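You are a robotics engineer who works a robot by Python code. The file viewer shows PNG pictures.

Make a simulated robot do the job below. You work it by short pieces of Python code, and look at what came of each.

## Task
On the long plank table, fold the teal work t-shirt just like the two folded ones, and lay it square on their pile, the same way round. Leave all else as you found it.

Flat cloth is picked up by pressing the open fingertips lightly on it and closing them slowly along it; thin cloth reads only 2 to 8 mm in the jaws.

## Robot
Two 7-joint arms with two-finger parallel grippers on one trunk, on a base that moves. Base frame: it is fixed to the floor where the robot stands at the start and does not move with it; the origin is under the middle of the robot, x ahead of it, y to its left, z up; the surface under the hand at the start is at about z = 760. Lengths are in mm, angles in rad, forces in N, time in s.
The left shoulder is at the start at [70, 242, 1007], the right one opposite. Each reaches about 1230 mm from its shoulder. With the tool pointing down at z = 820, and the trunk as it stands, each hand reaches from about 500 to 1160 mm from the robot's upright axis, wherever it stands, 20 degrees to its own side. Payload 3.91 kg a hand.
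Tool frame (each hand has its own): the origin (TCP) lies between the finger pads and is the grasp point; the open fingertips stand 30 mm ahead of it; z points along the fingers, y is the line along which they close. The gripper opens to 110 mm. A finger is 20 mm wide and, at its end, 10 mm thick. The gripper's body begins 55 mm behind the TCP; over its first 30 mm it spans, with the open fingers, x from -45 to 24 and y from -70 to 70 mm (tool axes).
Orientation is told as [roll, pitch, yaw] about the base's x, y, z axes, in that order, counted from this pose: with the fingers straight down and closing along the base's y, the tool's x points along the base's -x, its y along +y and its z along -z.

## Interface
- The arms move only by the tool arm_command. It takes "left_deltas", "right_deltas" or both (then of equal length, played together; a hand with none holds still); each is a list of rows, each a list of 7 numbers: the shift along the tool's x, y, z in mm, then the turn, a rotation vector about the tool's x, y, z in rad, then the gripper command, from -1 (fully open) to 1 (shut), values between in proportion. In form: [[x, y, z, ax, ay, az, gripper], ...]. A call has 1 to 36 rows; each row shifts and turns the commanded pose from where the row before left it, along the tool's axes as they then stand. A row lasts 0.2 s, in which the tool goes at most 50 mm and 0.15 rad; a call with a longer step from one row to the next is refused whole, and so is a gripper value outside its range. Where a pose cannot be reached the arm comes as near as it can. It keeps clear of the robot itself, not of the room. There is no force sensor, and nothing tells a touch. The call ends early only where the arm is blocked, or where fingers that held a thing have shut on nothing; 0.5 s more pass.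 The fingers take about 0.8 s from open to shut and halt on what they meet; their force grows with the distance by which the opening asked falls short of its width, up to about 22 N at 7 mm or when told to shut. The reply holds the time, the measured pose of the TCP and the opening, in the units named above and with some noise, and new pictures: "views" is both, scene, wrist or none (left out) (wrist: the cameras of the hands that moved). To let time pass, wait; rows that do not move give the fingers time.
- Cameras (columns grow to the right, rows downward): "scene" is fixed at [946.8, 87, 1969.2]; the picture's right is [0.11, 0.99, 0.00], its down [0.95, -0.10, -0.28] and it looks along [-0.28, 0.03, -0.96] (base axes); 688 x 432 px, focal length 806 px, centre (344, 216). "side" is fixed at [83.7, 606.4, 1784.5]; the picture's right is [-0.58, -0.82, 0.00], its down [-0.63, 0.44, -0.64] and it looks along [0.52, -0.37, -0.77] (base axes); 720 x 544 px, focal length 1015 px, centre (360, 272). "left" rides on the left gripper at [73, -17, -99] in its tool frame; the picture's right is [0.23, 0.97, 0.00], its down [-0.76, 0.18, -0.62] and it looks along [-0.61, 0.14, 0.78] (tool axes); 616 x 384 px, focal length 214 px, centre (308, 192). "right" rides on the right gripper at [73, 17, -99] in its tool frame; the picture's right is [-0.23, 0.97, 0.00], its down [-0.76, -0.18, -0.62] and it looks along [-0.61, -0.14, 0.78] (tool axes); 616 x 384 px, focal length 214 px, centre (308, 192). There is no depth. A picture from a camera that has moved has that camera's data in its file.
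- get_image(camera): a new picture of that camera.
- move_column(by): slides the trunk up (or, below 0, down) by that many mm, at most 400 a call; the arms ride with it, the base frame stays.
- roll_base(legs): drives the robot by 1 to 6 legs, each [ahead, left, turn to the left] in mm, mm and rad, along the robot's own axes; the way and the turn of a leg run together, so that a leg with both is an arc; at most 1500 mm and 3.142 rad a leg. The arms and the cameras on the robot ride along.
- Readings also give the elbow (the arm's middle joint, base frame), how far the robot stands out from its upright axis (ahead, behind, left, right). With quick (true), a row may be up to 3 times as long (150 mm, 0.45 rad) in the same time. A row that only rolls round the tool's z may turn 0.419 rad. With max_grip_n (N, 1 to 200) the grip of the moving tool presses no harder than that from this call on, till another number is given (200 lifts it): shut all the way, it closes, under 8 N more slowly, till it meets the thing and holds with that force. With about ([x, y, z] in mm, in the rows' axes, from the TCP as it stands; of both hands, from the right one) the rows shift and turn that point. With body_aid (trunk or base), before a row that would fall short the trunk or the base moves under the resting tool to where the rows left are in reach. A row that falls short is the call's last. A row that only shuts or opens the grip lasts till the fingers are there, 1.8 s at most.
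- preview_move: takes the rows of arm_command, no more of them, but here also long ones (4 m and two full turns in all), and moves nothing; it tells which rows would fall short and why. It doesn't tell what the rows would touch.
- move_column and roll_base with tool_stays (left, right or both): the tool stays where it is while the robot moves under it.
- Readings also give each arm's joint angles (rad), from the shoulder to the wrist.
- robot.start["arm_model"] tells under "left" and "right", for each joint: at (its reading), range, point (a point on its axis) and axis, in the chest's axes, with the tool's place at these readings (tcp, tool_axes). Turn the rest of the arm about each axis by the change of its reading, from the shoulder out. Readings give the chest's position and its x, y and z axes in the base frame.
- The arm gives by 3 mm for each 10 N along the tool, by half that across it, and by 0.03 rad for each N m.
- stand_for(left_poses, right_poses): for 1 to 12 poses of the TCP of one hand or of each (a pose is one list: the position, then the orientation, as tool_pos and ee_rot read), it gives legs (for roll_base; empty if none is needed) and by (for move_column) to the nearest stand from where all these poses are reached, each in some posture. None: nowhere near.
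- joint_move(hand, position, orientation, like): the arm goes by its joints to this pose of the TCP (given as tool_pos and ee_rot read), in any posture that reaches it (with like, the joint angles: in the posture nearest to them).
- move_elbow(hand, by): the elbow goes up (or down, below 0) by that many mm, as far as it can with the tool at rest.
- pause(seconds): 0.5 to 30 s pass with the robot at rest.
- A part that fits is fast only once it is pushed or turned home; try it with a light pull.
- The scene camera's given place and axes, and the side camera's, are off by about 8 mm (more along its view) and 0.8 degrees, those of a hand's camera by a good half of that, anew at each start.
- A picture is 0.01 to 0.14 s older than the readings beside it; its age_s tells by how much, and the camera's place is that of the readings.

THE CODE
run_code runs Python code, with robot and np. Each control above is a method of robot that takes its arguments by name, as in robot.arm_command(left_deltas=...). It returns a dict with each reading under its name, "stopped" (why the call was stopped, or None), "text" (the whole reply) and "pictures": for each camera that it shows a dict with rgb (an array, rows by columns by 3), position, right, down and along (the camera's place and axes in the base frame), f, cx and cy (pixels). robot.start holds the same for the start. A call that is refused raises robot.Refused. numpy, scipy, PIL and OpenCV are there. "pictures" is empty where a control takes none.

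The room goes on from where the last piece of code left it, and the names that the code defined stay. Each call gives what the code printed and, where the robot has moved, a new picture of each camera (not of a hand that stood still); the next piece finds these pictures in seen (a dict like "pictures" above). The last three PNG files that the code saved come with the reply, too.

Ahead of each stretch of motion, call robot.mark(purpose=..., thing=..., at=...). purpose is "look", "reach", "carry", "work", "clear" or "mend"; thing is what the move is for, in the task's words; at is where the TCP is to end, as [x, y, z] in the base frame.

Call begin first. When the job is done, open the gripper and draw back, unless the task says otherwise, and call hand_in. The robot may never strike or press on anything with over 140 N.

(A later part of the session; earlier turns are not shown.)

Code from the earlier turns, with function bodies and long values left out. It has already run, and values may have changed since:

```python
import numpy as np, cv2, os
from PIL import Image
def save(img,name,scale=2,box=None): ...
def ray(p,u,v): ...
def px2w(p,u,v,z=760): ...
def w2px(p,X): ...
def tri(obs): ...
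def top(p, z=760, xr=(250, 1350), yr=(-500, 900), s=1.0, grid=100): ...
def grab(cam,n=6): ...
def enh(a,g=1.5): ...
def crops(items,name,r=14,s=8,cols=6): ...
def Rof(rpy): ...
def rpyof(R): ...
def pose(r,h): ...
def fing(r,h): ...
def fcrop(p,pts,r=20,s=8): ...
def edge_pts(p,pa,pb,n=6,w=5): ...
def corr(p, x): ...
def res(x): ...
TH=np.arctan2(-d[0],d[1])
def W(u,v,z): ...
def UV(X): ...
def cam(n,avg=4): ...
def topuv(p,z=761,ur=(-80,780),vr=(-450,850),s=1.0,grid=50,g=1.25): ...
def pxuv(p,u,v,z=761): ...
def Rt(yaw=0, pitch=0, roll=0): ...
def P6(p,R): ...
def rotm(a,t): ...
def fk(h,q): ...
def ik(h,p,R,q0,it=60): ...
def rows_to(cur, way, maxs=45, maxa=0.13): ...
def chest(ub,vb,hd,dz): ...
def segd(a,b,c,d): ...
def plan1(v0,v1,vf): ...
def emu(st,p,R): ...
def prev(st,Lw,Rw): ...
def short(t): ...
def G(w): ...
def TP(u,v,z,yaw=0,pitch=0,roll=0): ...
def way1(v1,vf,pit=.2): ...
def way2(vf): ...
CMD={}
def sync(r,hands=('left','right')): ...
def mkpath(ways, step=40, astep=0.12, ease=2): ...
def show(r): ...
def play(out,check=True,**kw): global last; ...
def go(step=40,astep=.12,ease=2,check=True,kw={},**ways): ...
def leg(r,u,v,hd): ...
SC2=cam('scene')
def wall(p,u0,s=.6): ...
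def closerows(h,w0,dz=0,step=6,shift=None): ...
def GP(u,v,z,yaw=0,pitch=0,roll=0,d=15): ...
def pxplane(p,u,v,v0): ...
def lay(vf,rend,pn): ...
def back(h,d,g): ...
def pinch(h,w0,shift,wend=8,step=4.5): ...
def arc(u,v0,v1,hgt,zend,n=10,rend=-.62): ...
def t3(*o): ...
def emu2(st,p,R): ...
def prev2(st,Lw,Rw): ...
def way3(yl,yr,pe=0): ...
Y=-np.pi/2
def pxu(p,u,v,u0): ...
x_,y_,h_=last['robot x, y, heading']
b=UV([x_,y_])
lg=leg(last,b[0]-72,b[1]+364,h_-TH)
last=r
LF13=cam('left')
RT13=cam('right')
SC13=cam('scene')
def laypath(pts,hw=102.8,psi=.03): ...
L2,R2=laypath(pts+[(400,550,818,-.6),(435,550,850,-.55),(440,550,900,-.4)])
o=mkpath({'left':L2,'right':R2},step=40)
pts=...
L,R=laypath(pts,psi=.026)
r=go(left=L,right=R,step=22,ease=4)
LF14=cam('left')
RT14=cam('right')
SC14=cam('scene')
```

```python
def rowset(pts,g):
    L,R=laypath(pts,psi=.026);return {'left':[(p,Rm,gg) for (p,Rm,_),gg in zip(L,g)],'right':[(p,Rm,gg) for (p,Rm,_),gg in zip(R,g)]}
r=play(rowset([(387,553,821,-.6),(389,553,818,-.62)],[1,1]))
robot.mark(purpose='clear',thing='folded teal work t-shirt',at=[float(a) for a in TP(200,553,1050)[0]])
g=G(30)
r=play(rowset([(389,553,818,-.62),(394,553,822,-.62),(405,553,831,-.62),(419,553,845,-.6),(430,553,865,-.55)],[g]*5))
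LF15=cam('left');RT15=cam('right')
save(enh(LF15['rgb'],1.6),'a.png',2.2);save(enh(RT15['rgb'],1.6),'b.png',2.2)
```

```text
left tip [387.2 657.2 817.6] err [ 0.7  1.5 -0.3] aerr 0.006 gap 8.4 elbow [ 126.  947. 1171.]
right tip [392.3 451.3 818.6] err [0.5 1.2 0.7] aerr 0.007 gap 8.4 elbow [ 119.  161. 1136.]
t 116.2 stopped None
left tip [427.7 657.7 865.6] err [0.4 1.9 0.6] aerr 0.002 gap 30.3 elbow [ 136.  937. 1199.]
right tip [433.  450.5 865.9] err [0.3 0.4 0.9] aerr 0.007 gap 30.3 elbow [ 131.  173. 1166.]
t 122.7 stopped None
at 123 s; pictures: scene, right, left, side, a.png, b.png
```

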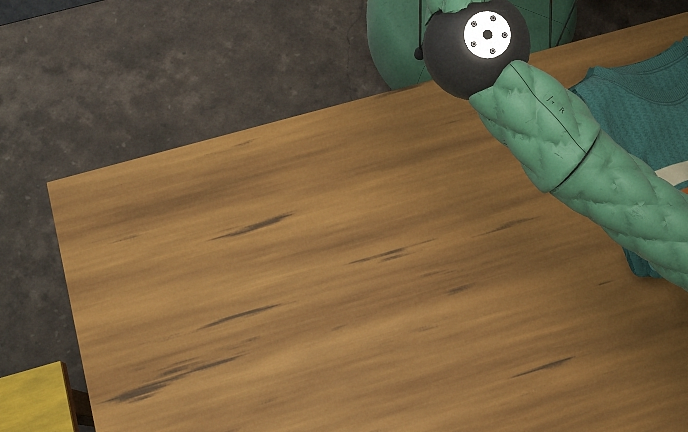

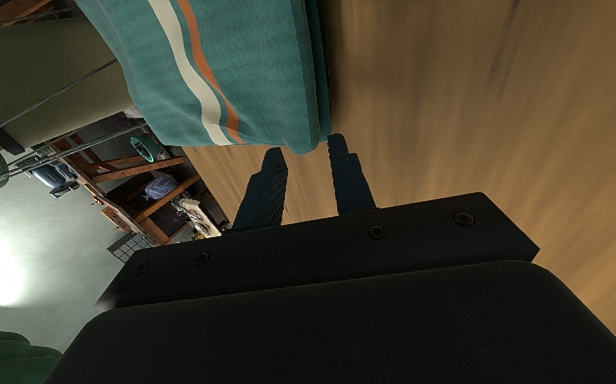

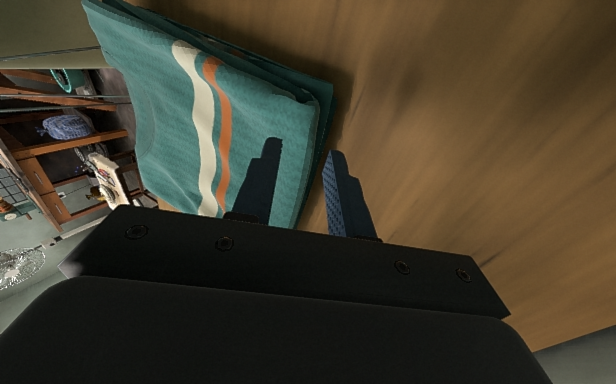

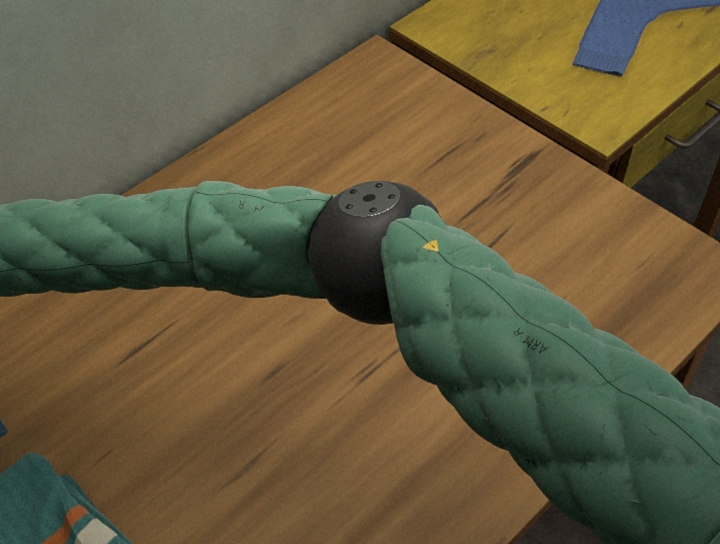

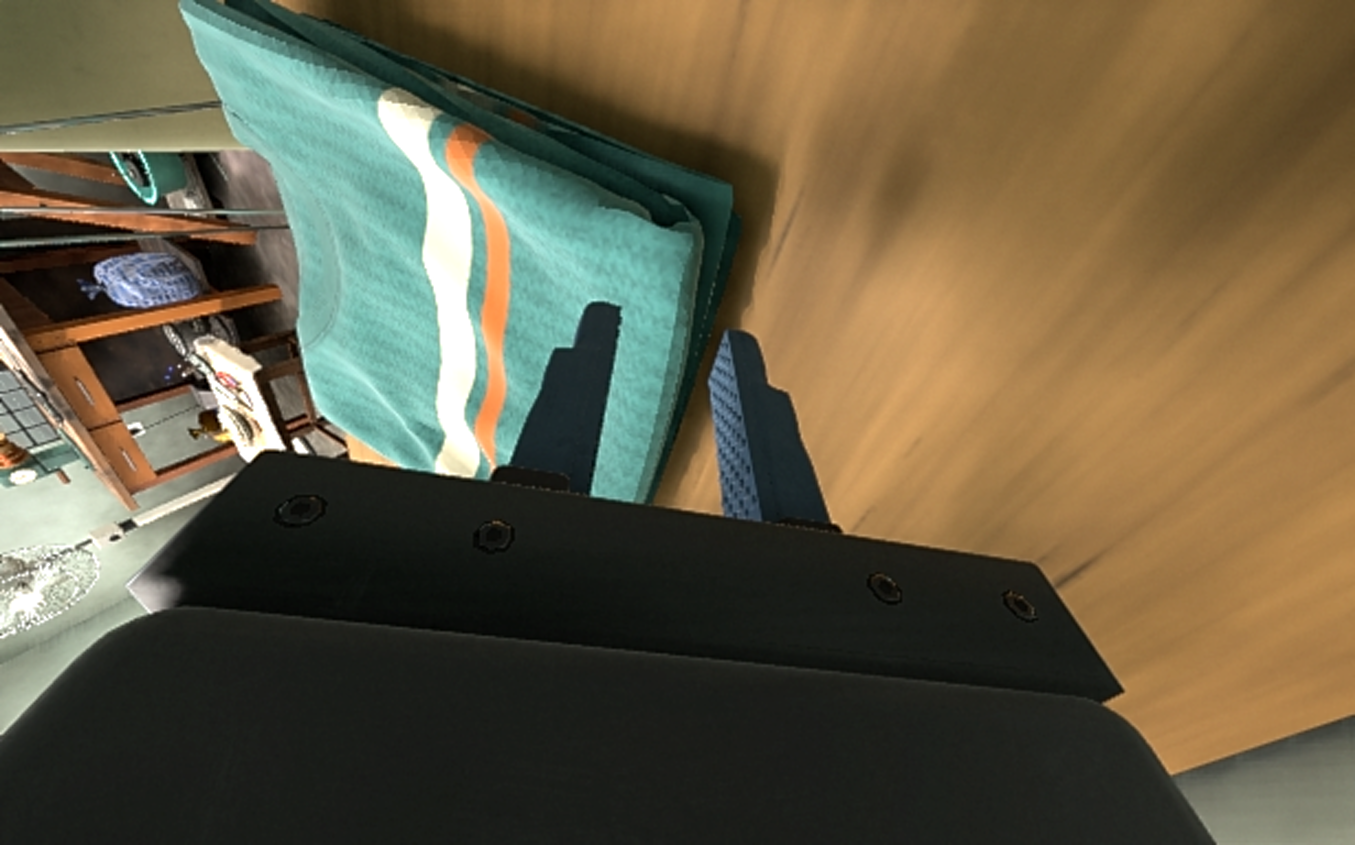

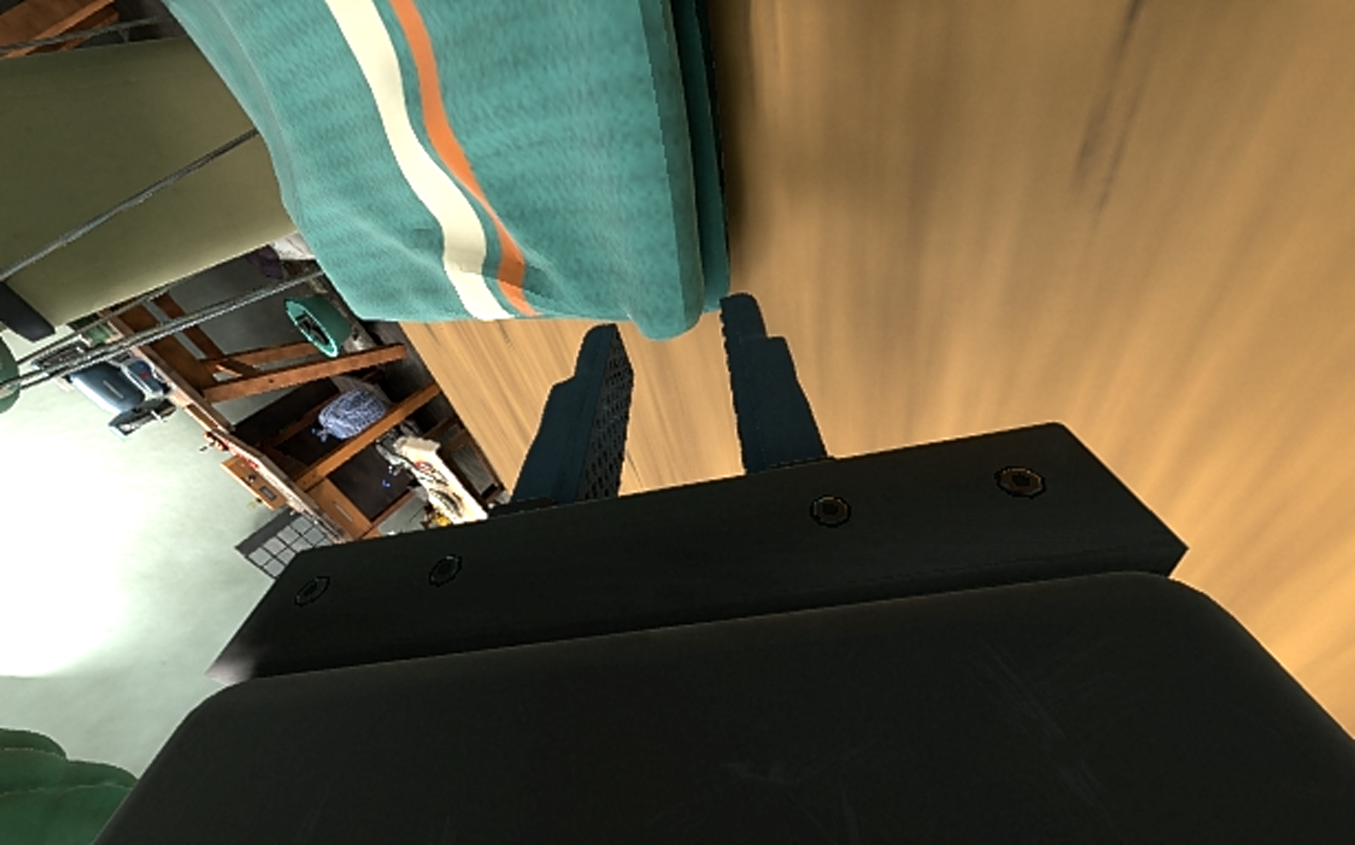

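```python
robot.mark(purpose='clear',thing='folded teal work t-shirt',at=[float(a) for a in TP(150,700,1100)[0]])
r=go(left=[(*TP(400,668,960,yaw=Y,pitch=-.35),-.5),(*TP(150,700,1100,yaw=Y),-1)],
     right=[(*TP(390,420,950,yaw=-1.3,pitch=-.35),-.5),(*TP(60,290,1000,yaw=0),-1)],step=45,astep=.13,ease=3)
LF16=cam('left');RT16=cam('right');SC16=cam('scene');SD16=cam('side')
Image.fromarray(np.hstack([topuv(LF16,815,(0,450),(370,720),1.8),topuv(RT16,815,(0,450),(370,720),1.8),topuv(SC16,815,(0,450),(370,720),1.8)])).save('a.png')
save(enh(SC16['rgb'],1.5),'b.png',5,(530,20,688,300))
save(enh(RT16['rgb'],1.6),'c.png',5,(400,0,616,260))
```

```text
left tip [ 149.7  702.4 1100.2] err [-0.3  2.5  0.2] aerr 0.003 gap 109.5 elbow [  -6. 1183. 1343.]
right tip [  59.7  291.7 1001.6] err [-0.3  1.8  1.6] aerr 0.002 gap 109.5 elbow [-123. -176. 1250.]
t 127.1 stopped None
at 127 s; pictures: scene, right, left, side, a.png, b.png, c.png
```

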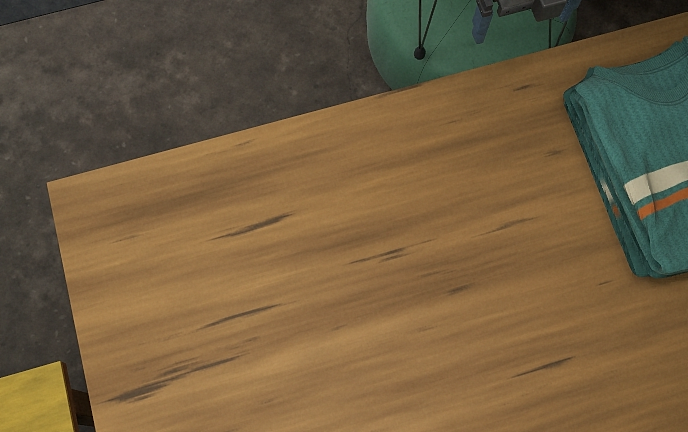

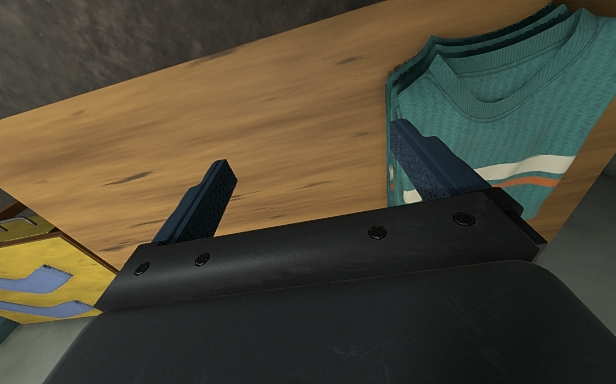

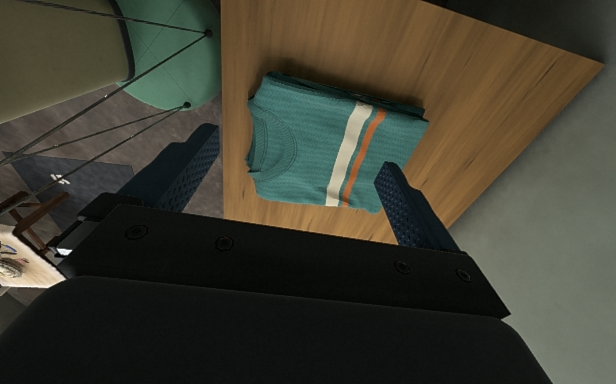

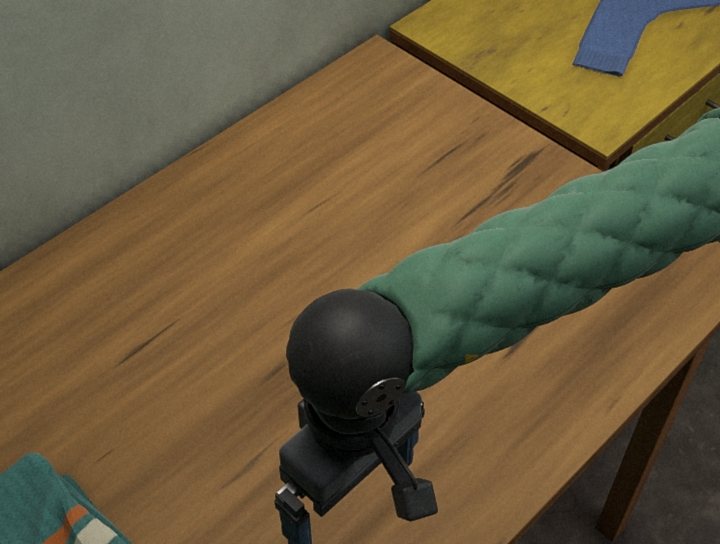

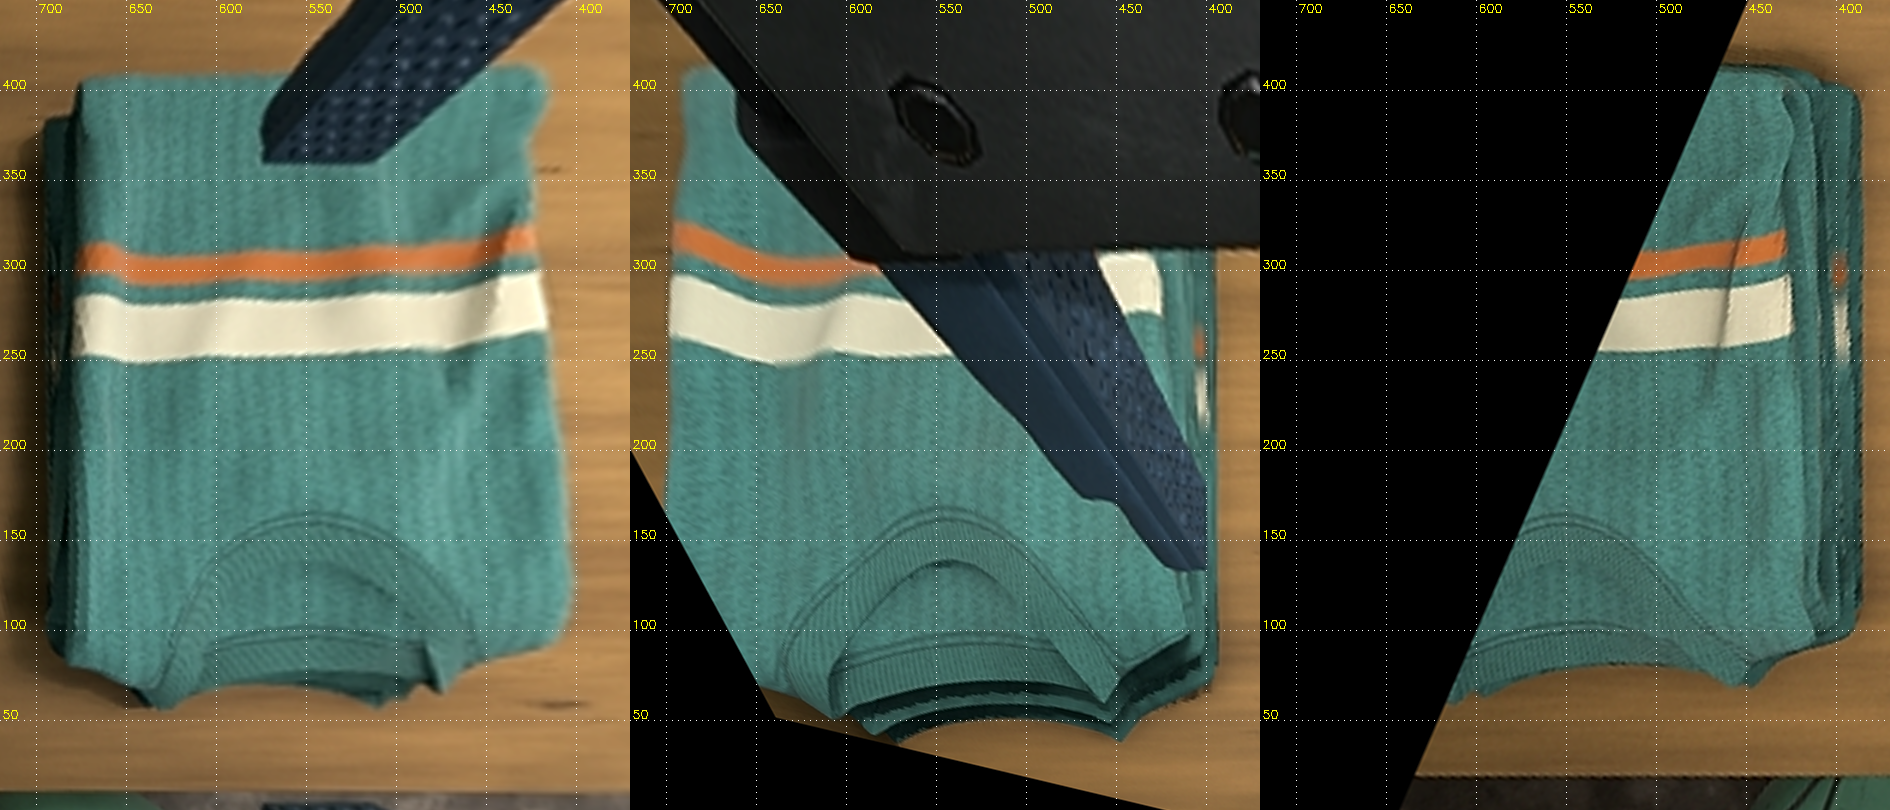

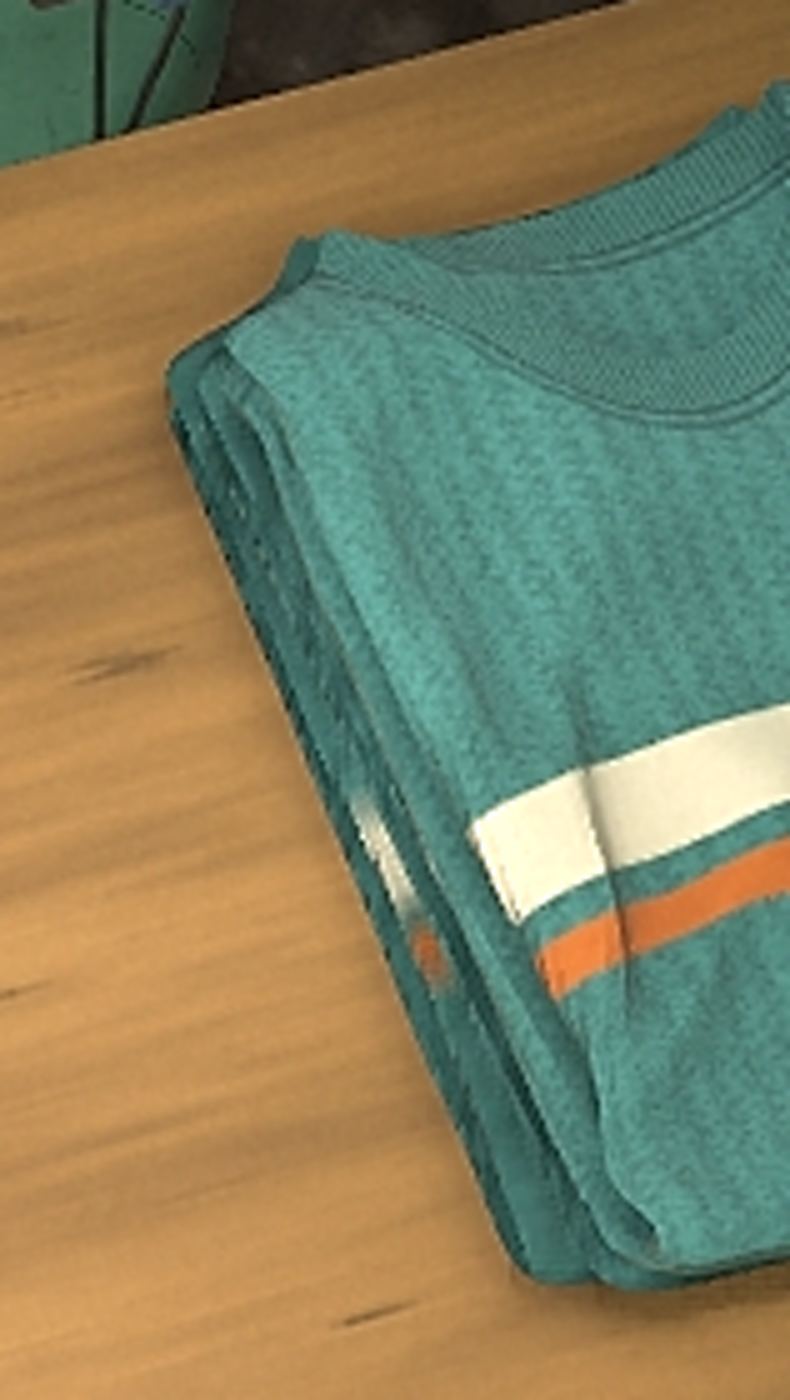

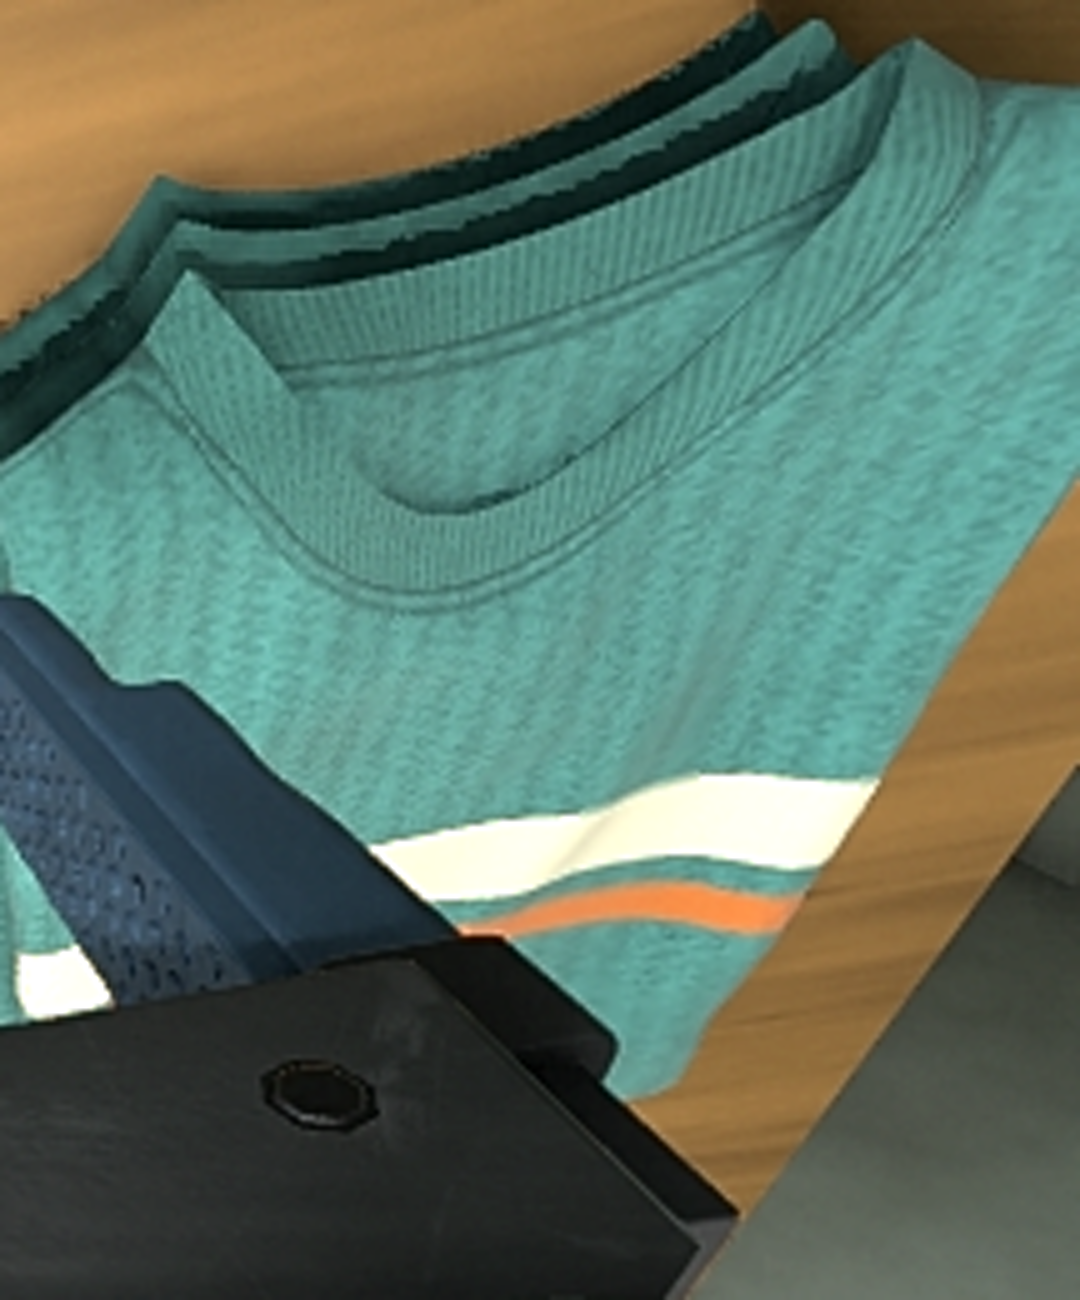

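```python
print('collar R',t3((SC16,530+332/5,20+232/5),(RT16,400+188/5,270/5)))
print('collar L',t3((SC16,530+775/5,20+80/5),(RT16,400+915/5,38/5)))
print('pile collar R',t3((SC16,530+303/5,20+238/5),(RT16,400+180/5,222/5)))
print('pile collar L',t3((SC16,530+735/5,20+105/5),(RT16,400+820/5,18/5)))
print('neck',t3((SC16,530+680/5,20+422/5),(RT16,400+415/5,605/5)))
print('white R near',t3((SC16,530+472/5,20+825/5),(RT16,400+18/5,955/5)))
Image.fromarray(np.hstack([cv2.resize(enh(p['rgb'][20:300,540:688],1.4),None,fx=3.5,fy=3.5,interpolation=cv2.INTER_CUBIC) for p in(SC2,SC16)])).save('a.png')
save(enh(LF16['rgb'],1.7),'b.png',5,(220,50,460,230))
```

```text
collar R (array([ 62.8, 464.3, 799.7]), [array([-0.3,  0.1]), array([ 0.4, -0. ])])
collar L (array([ 52.8, 620.3, 801.8]), [array([-0.1,  0. ]), array([ 0.3, -0.1])])
pile collar R (array([ 54.5, 466.3, 781.4]), [array([ 1.4, -0.6]), array([-2. ,  0.3])])
pile collar L (array([ 47.7, 619. , 777.2]), [array([-0.2,  0.1]), array([ 0.5, -0.2])])
neck (array([161.8, 532.4, 819.6]), [array([-1.1,  0.6]), array([ 1.6, -0.2])])
white R near (array([266.7, 421.2, 824.3]), [array([-0.1,  0. ]), array([0.1, 0. ])])
at 127 s; pictures: a.png, b.png
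```

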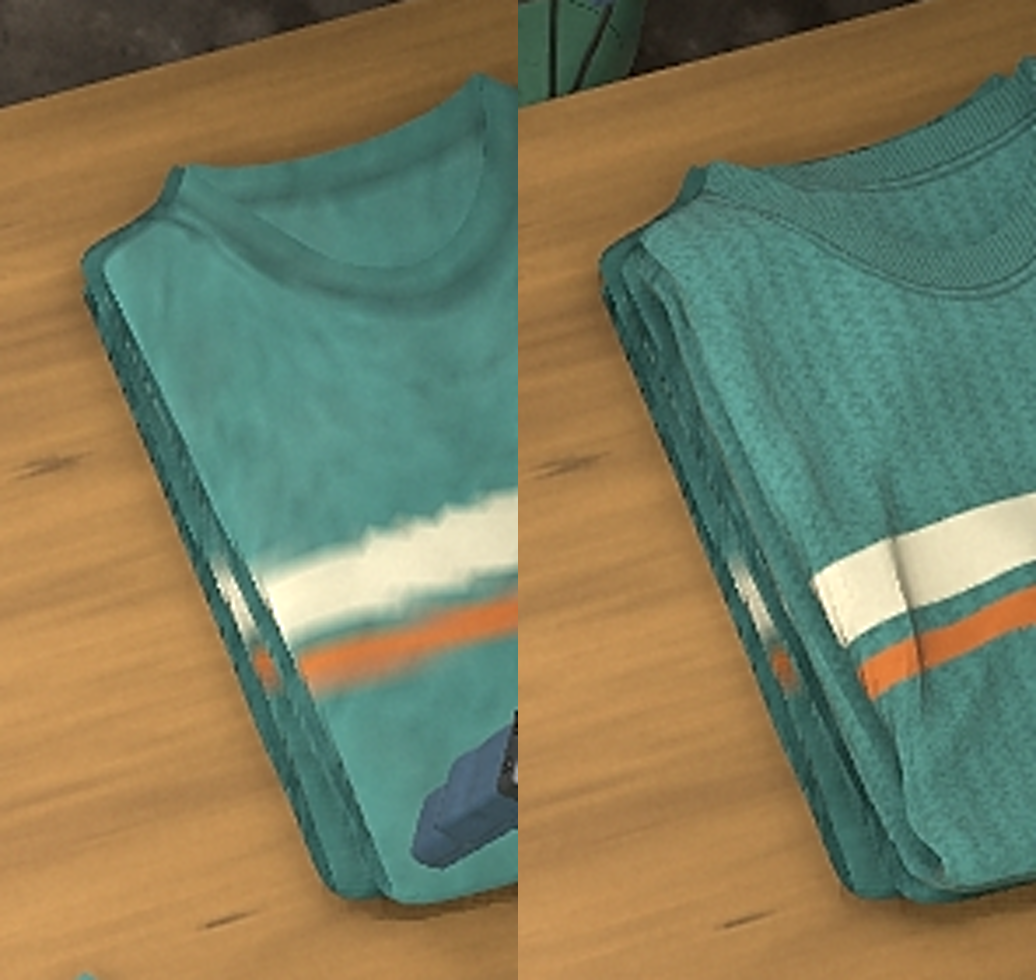

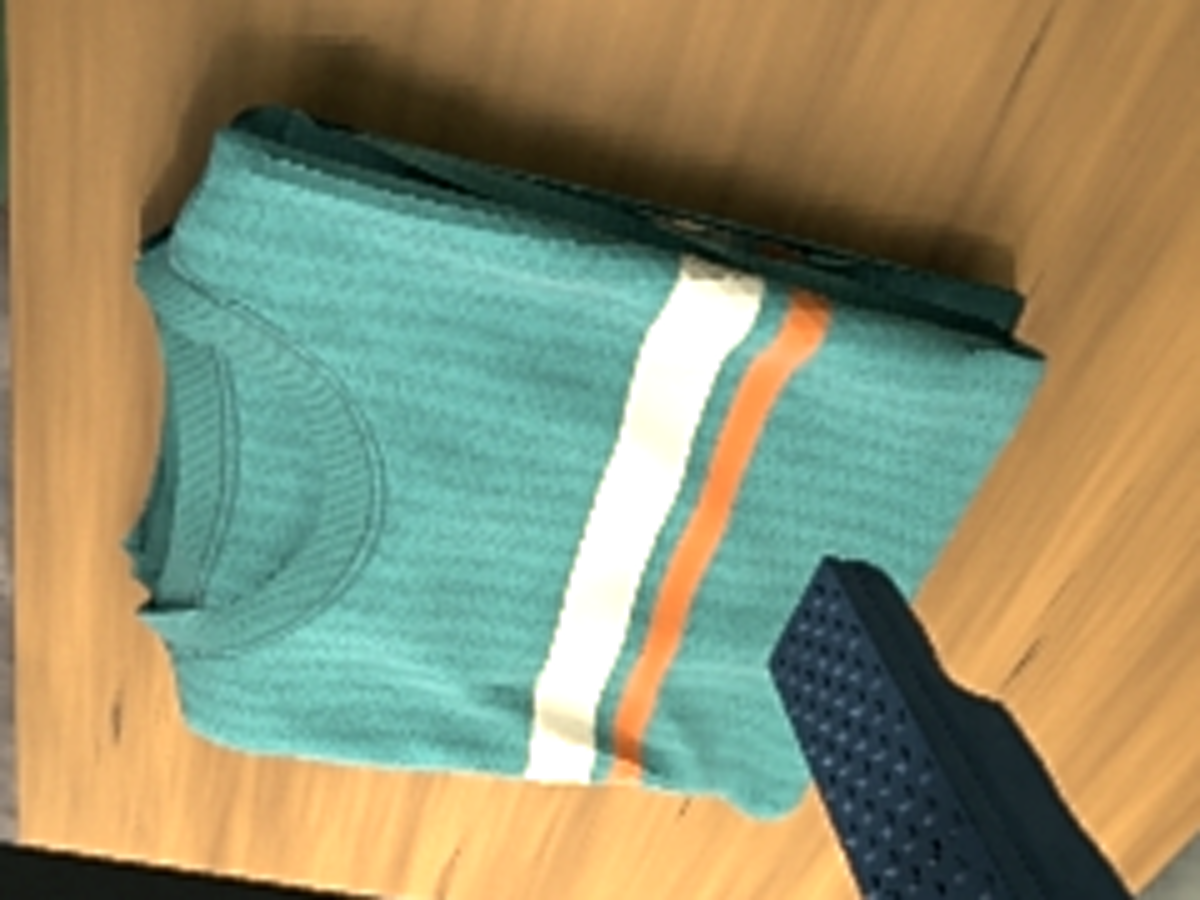

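Request:
hand_in()

```text
Handed in.
```

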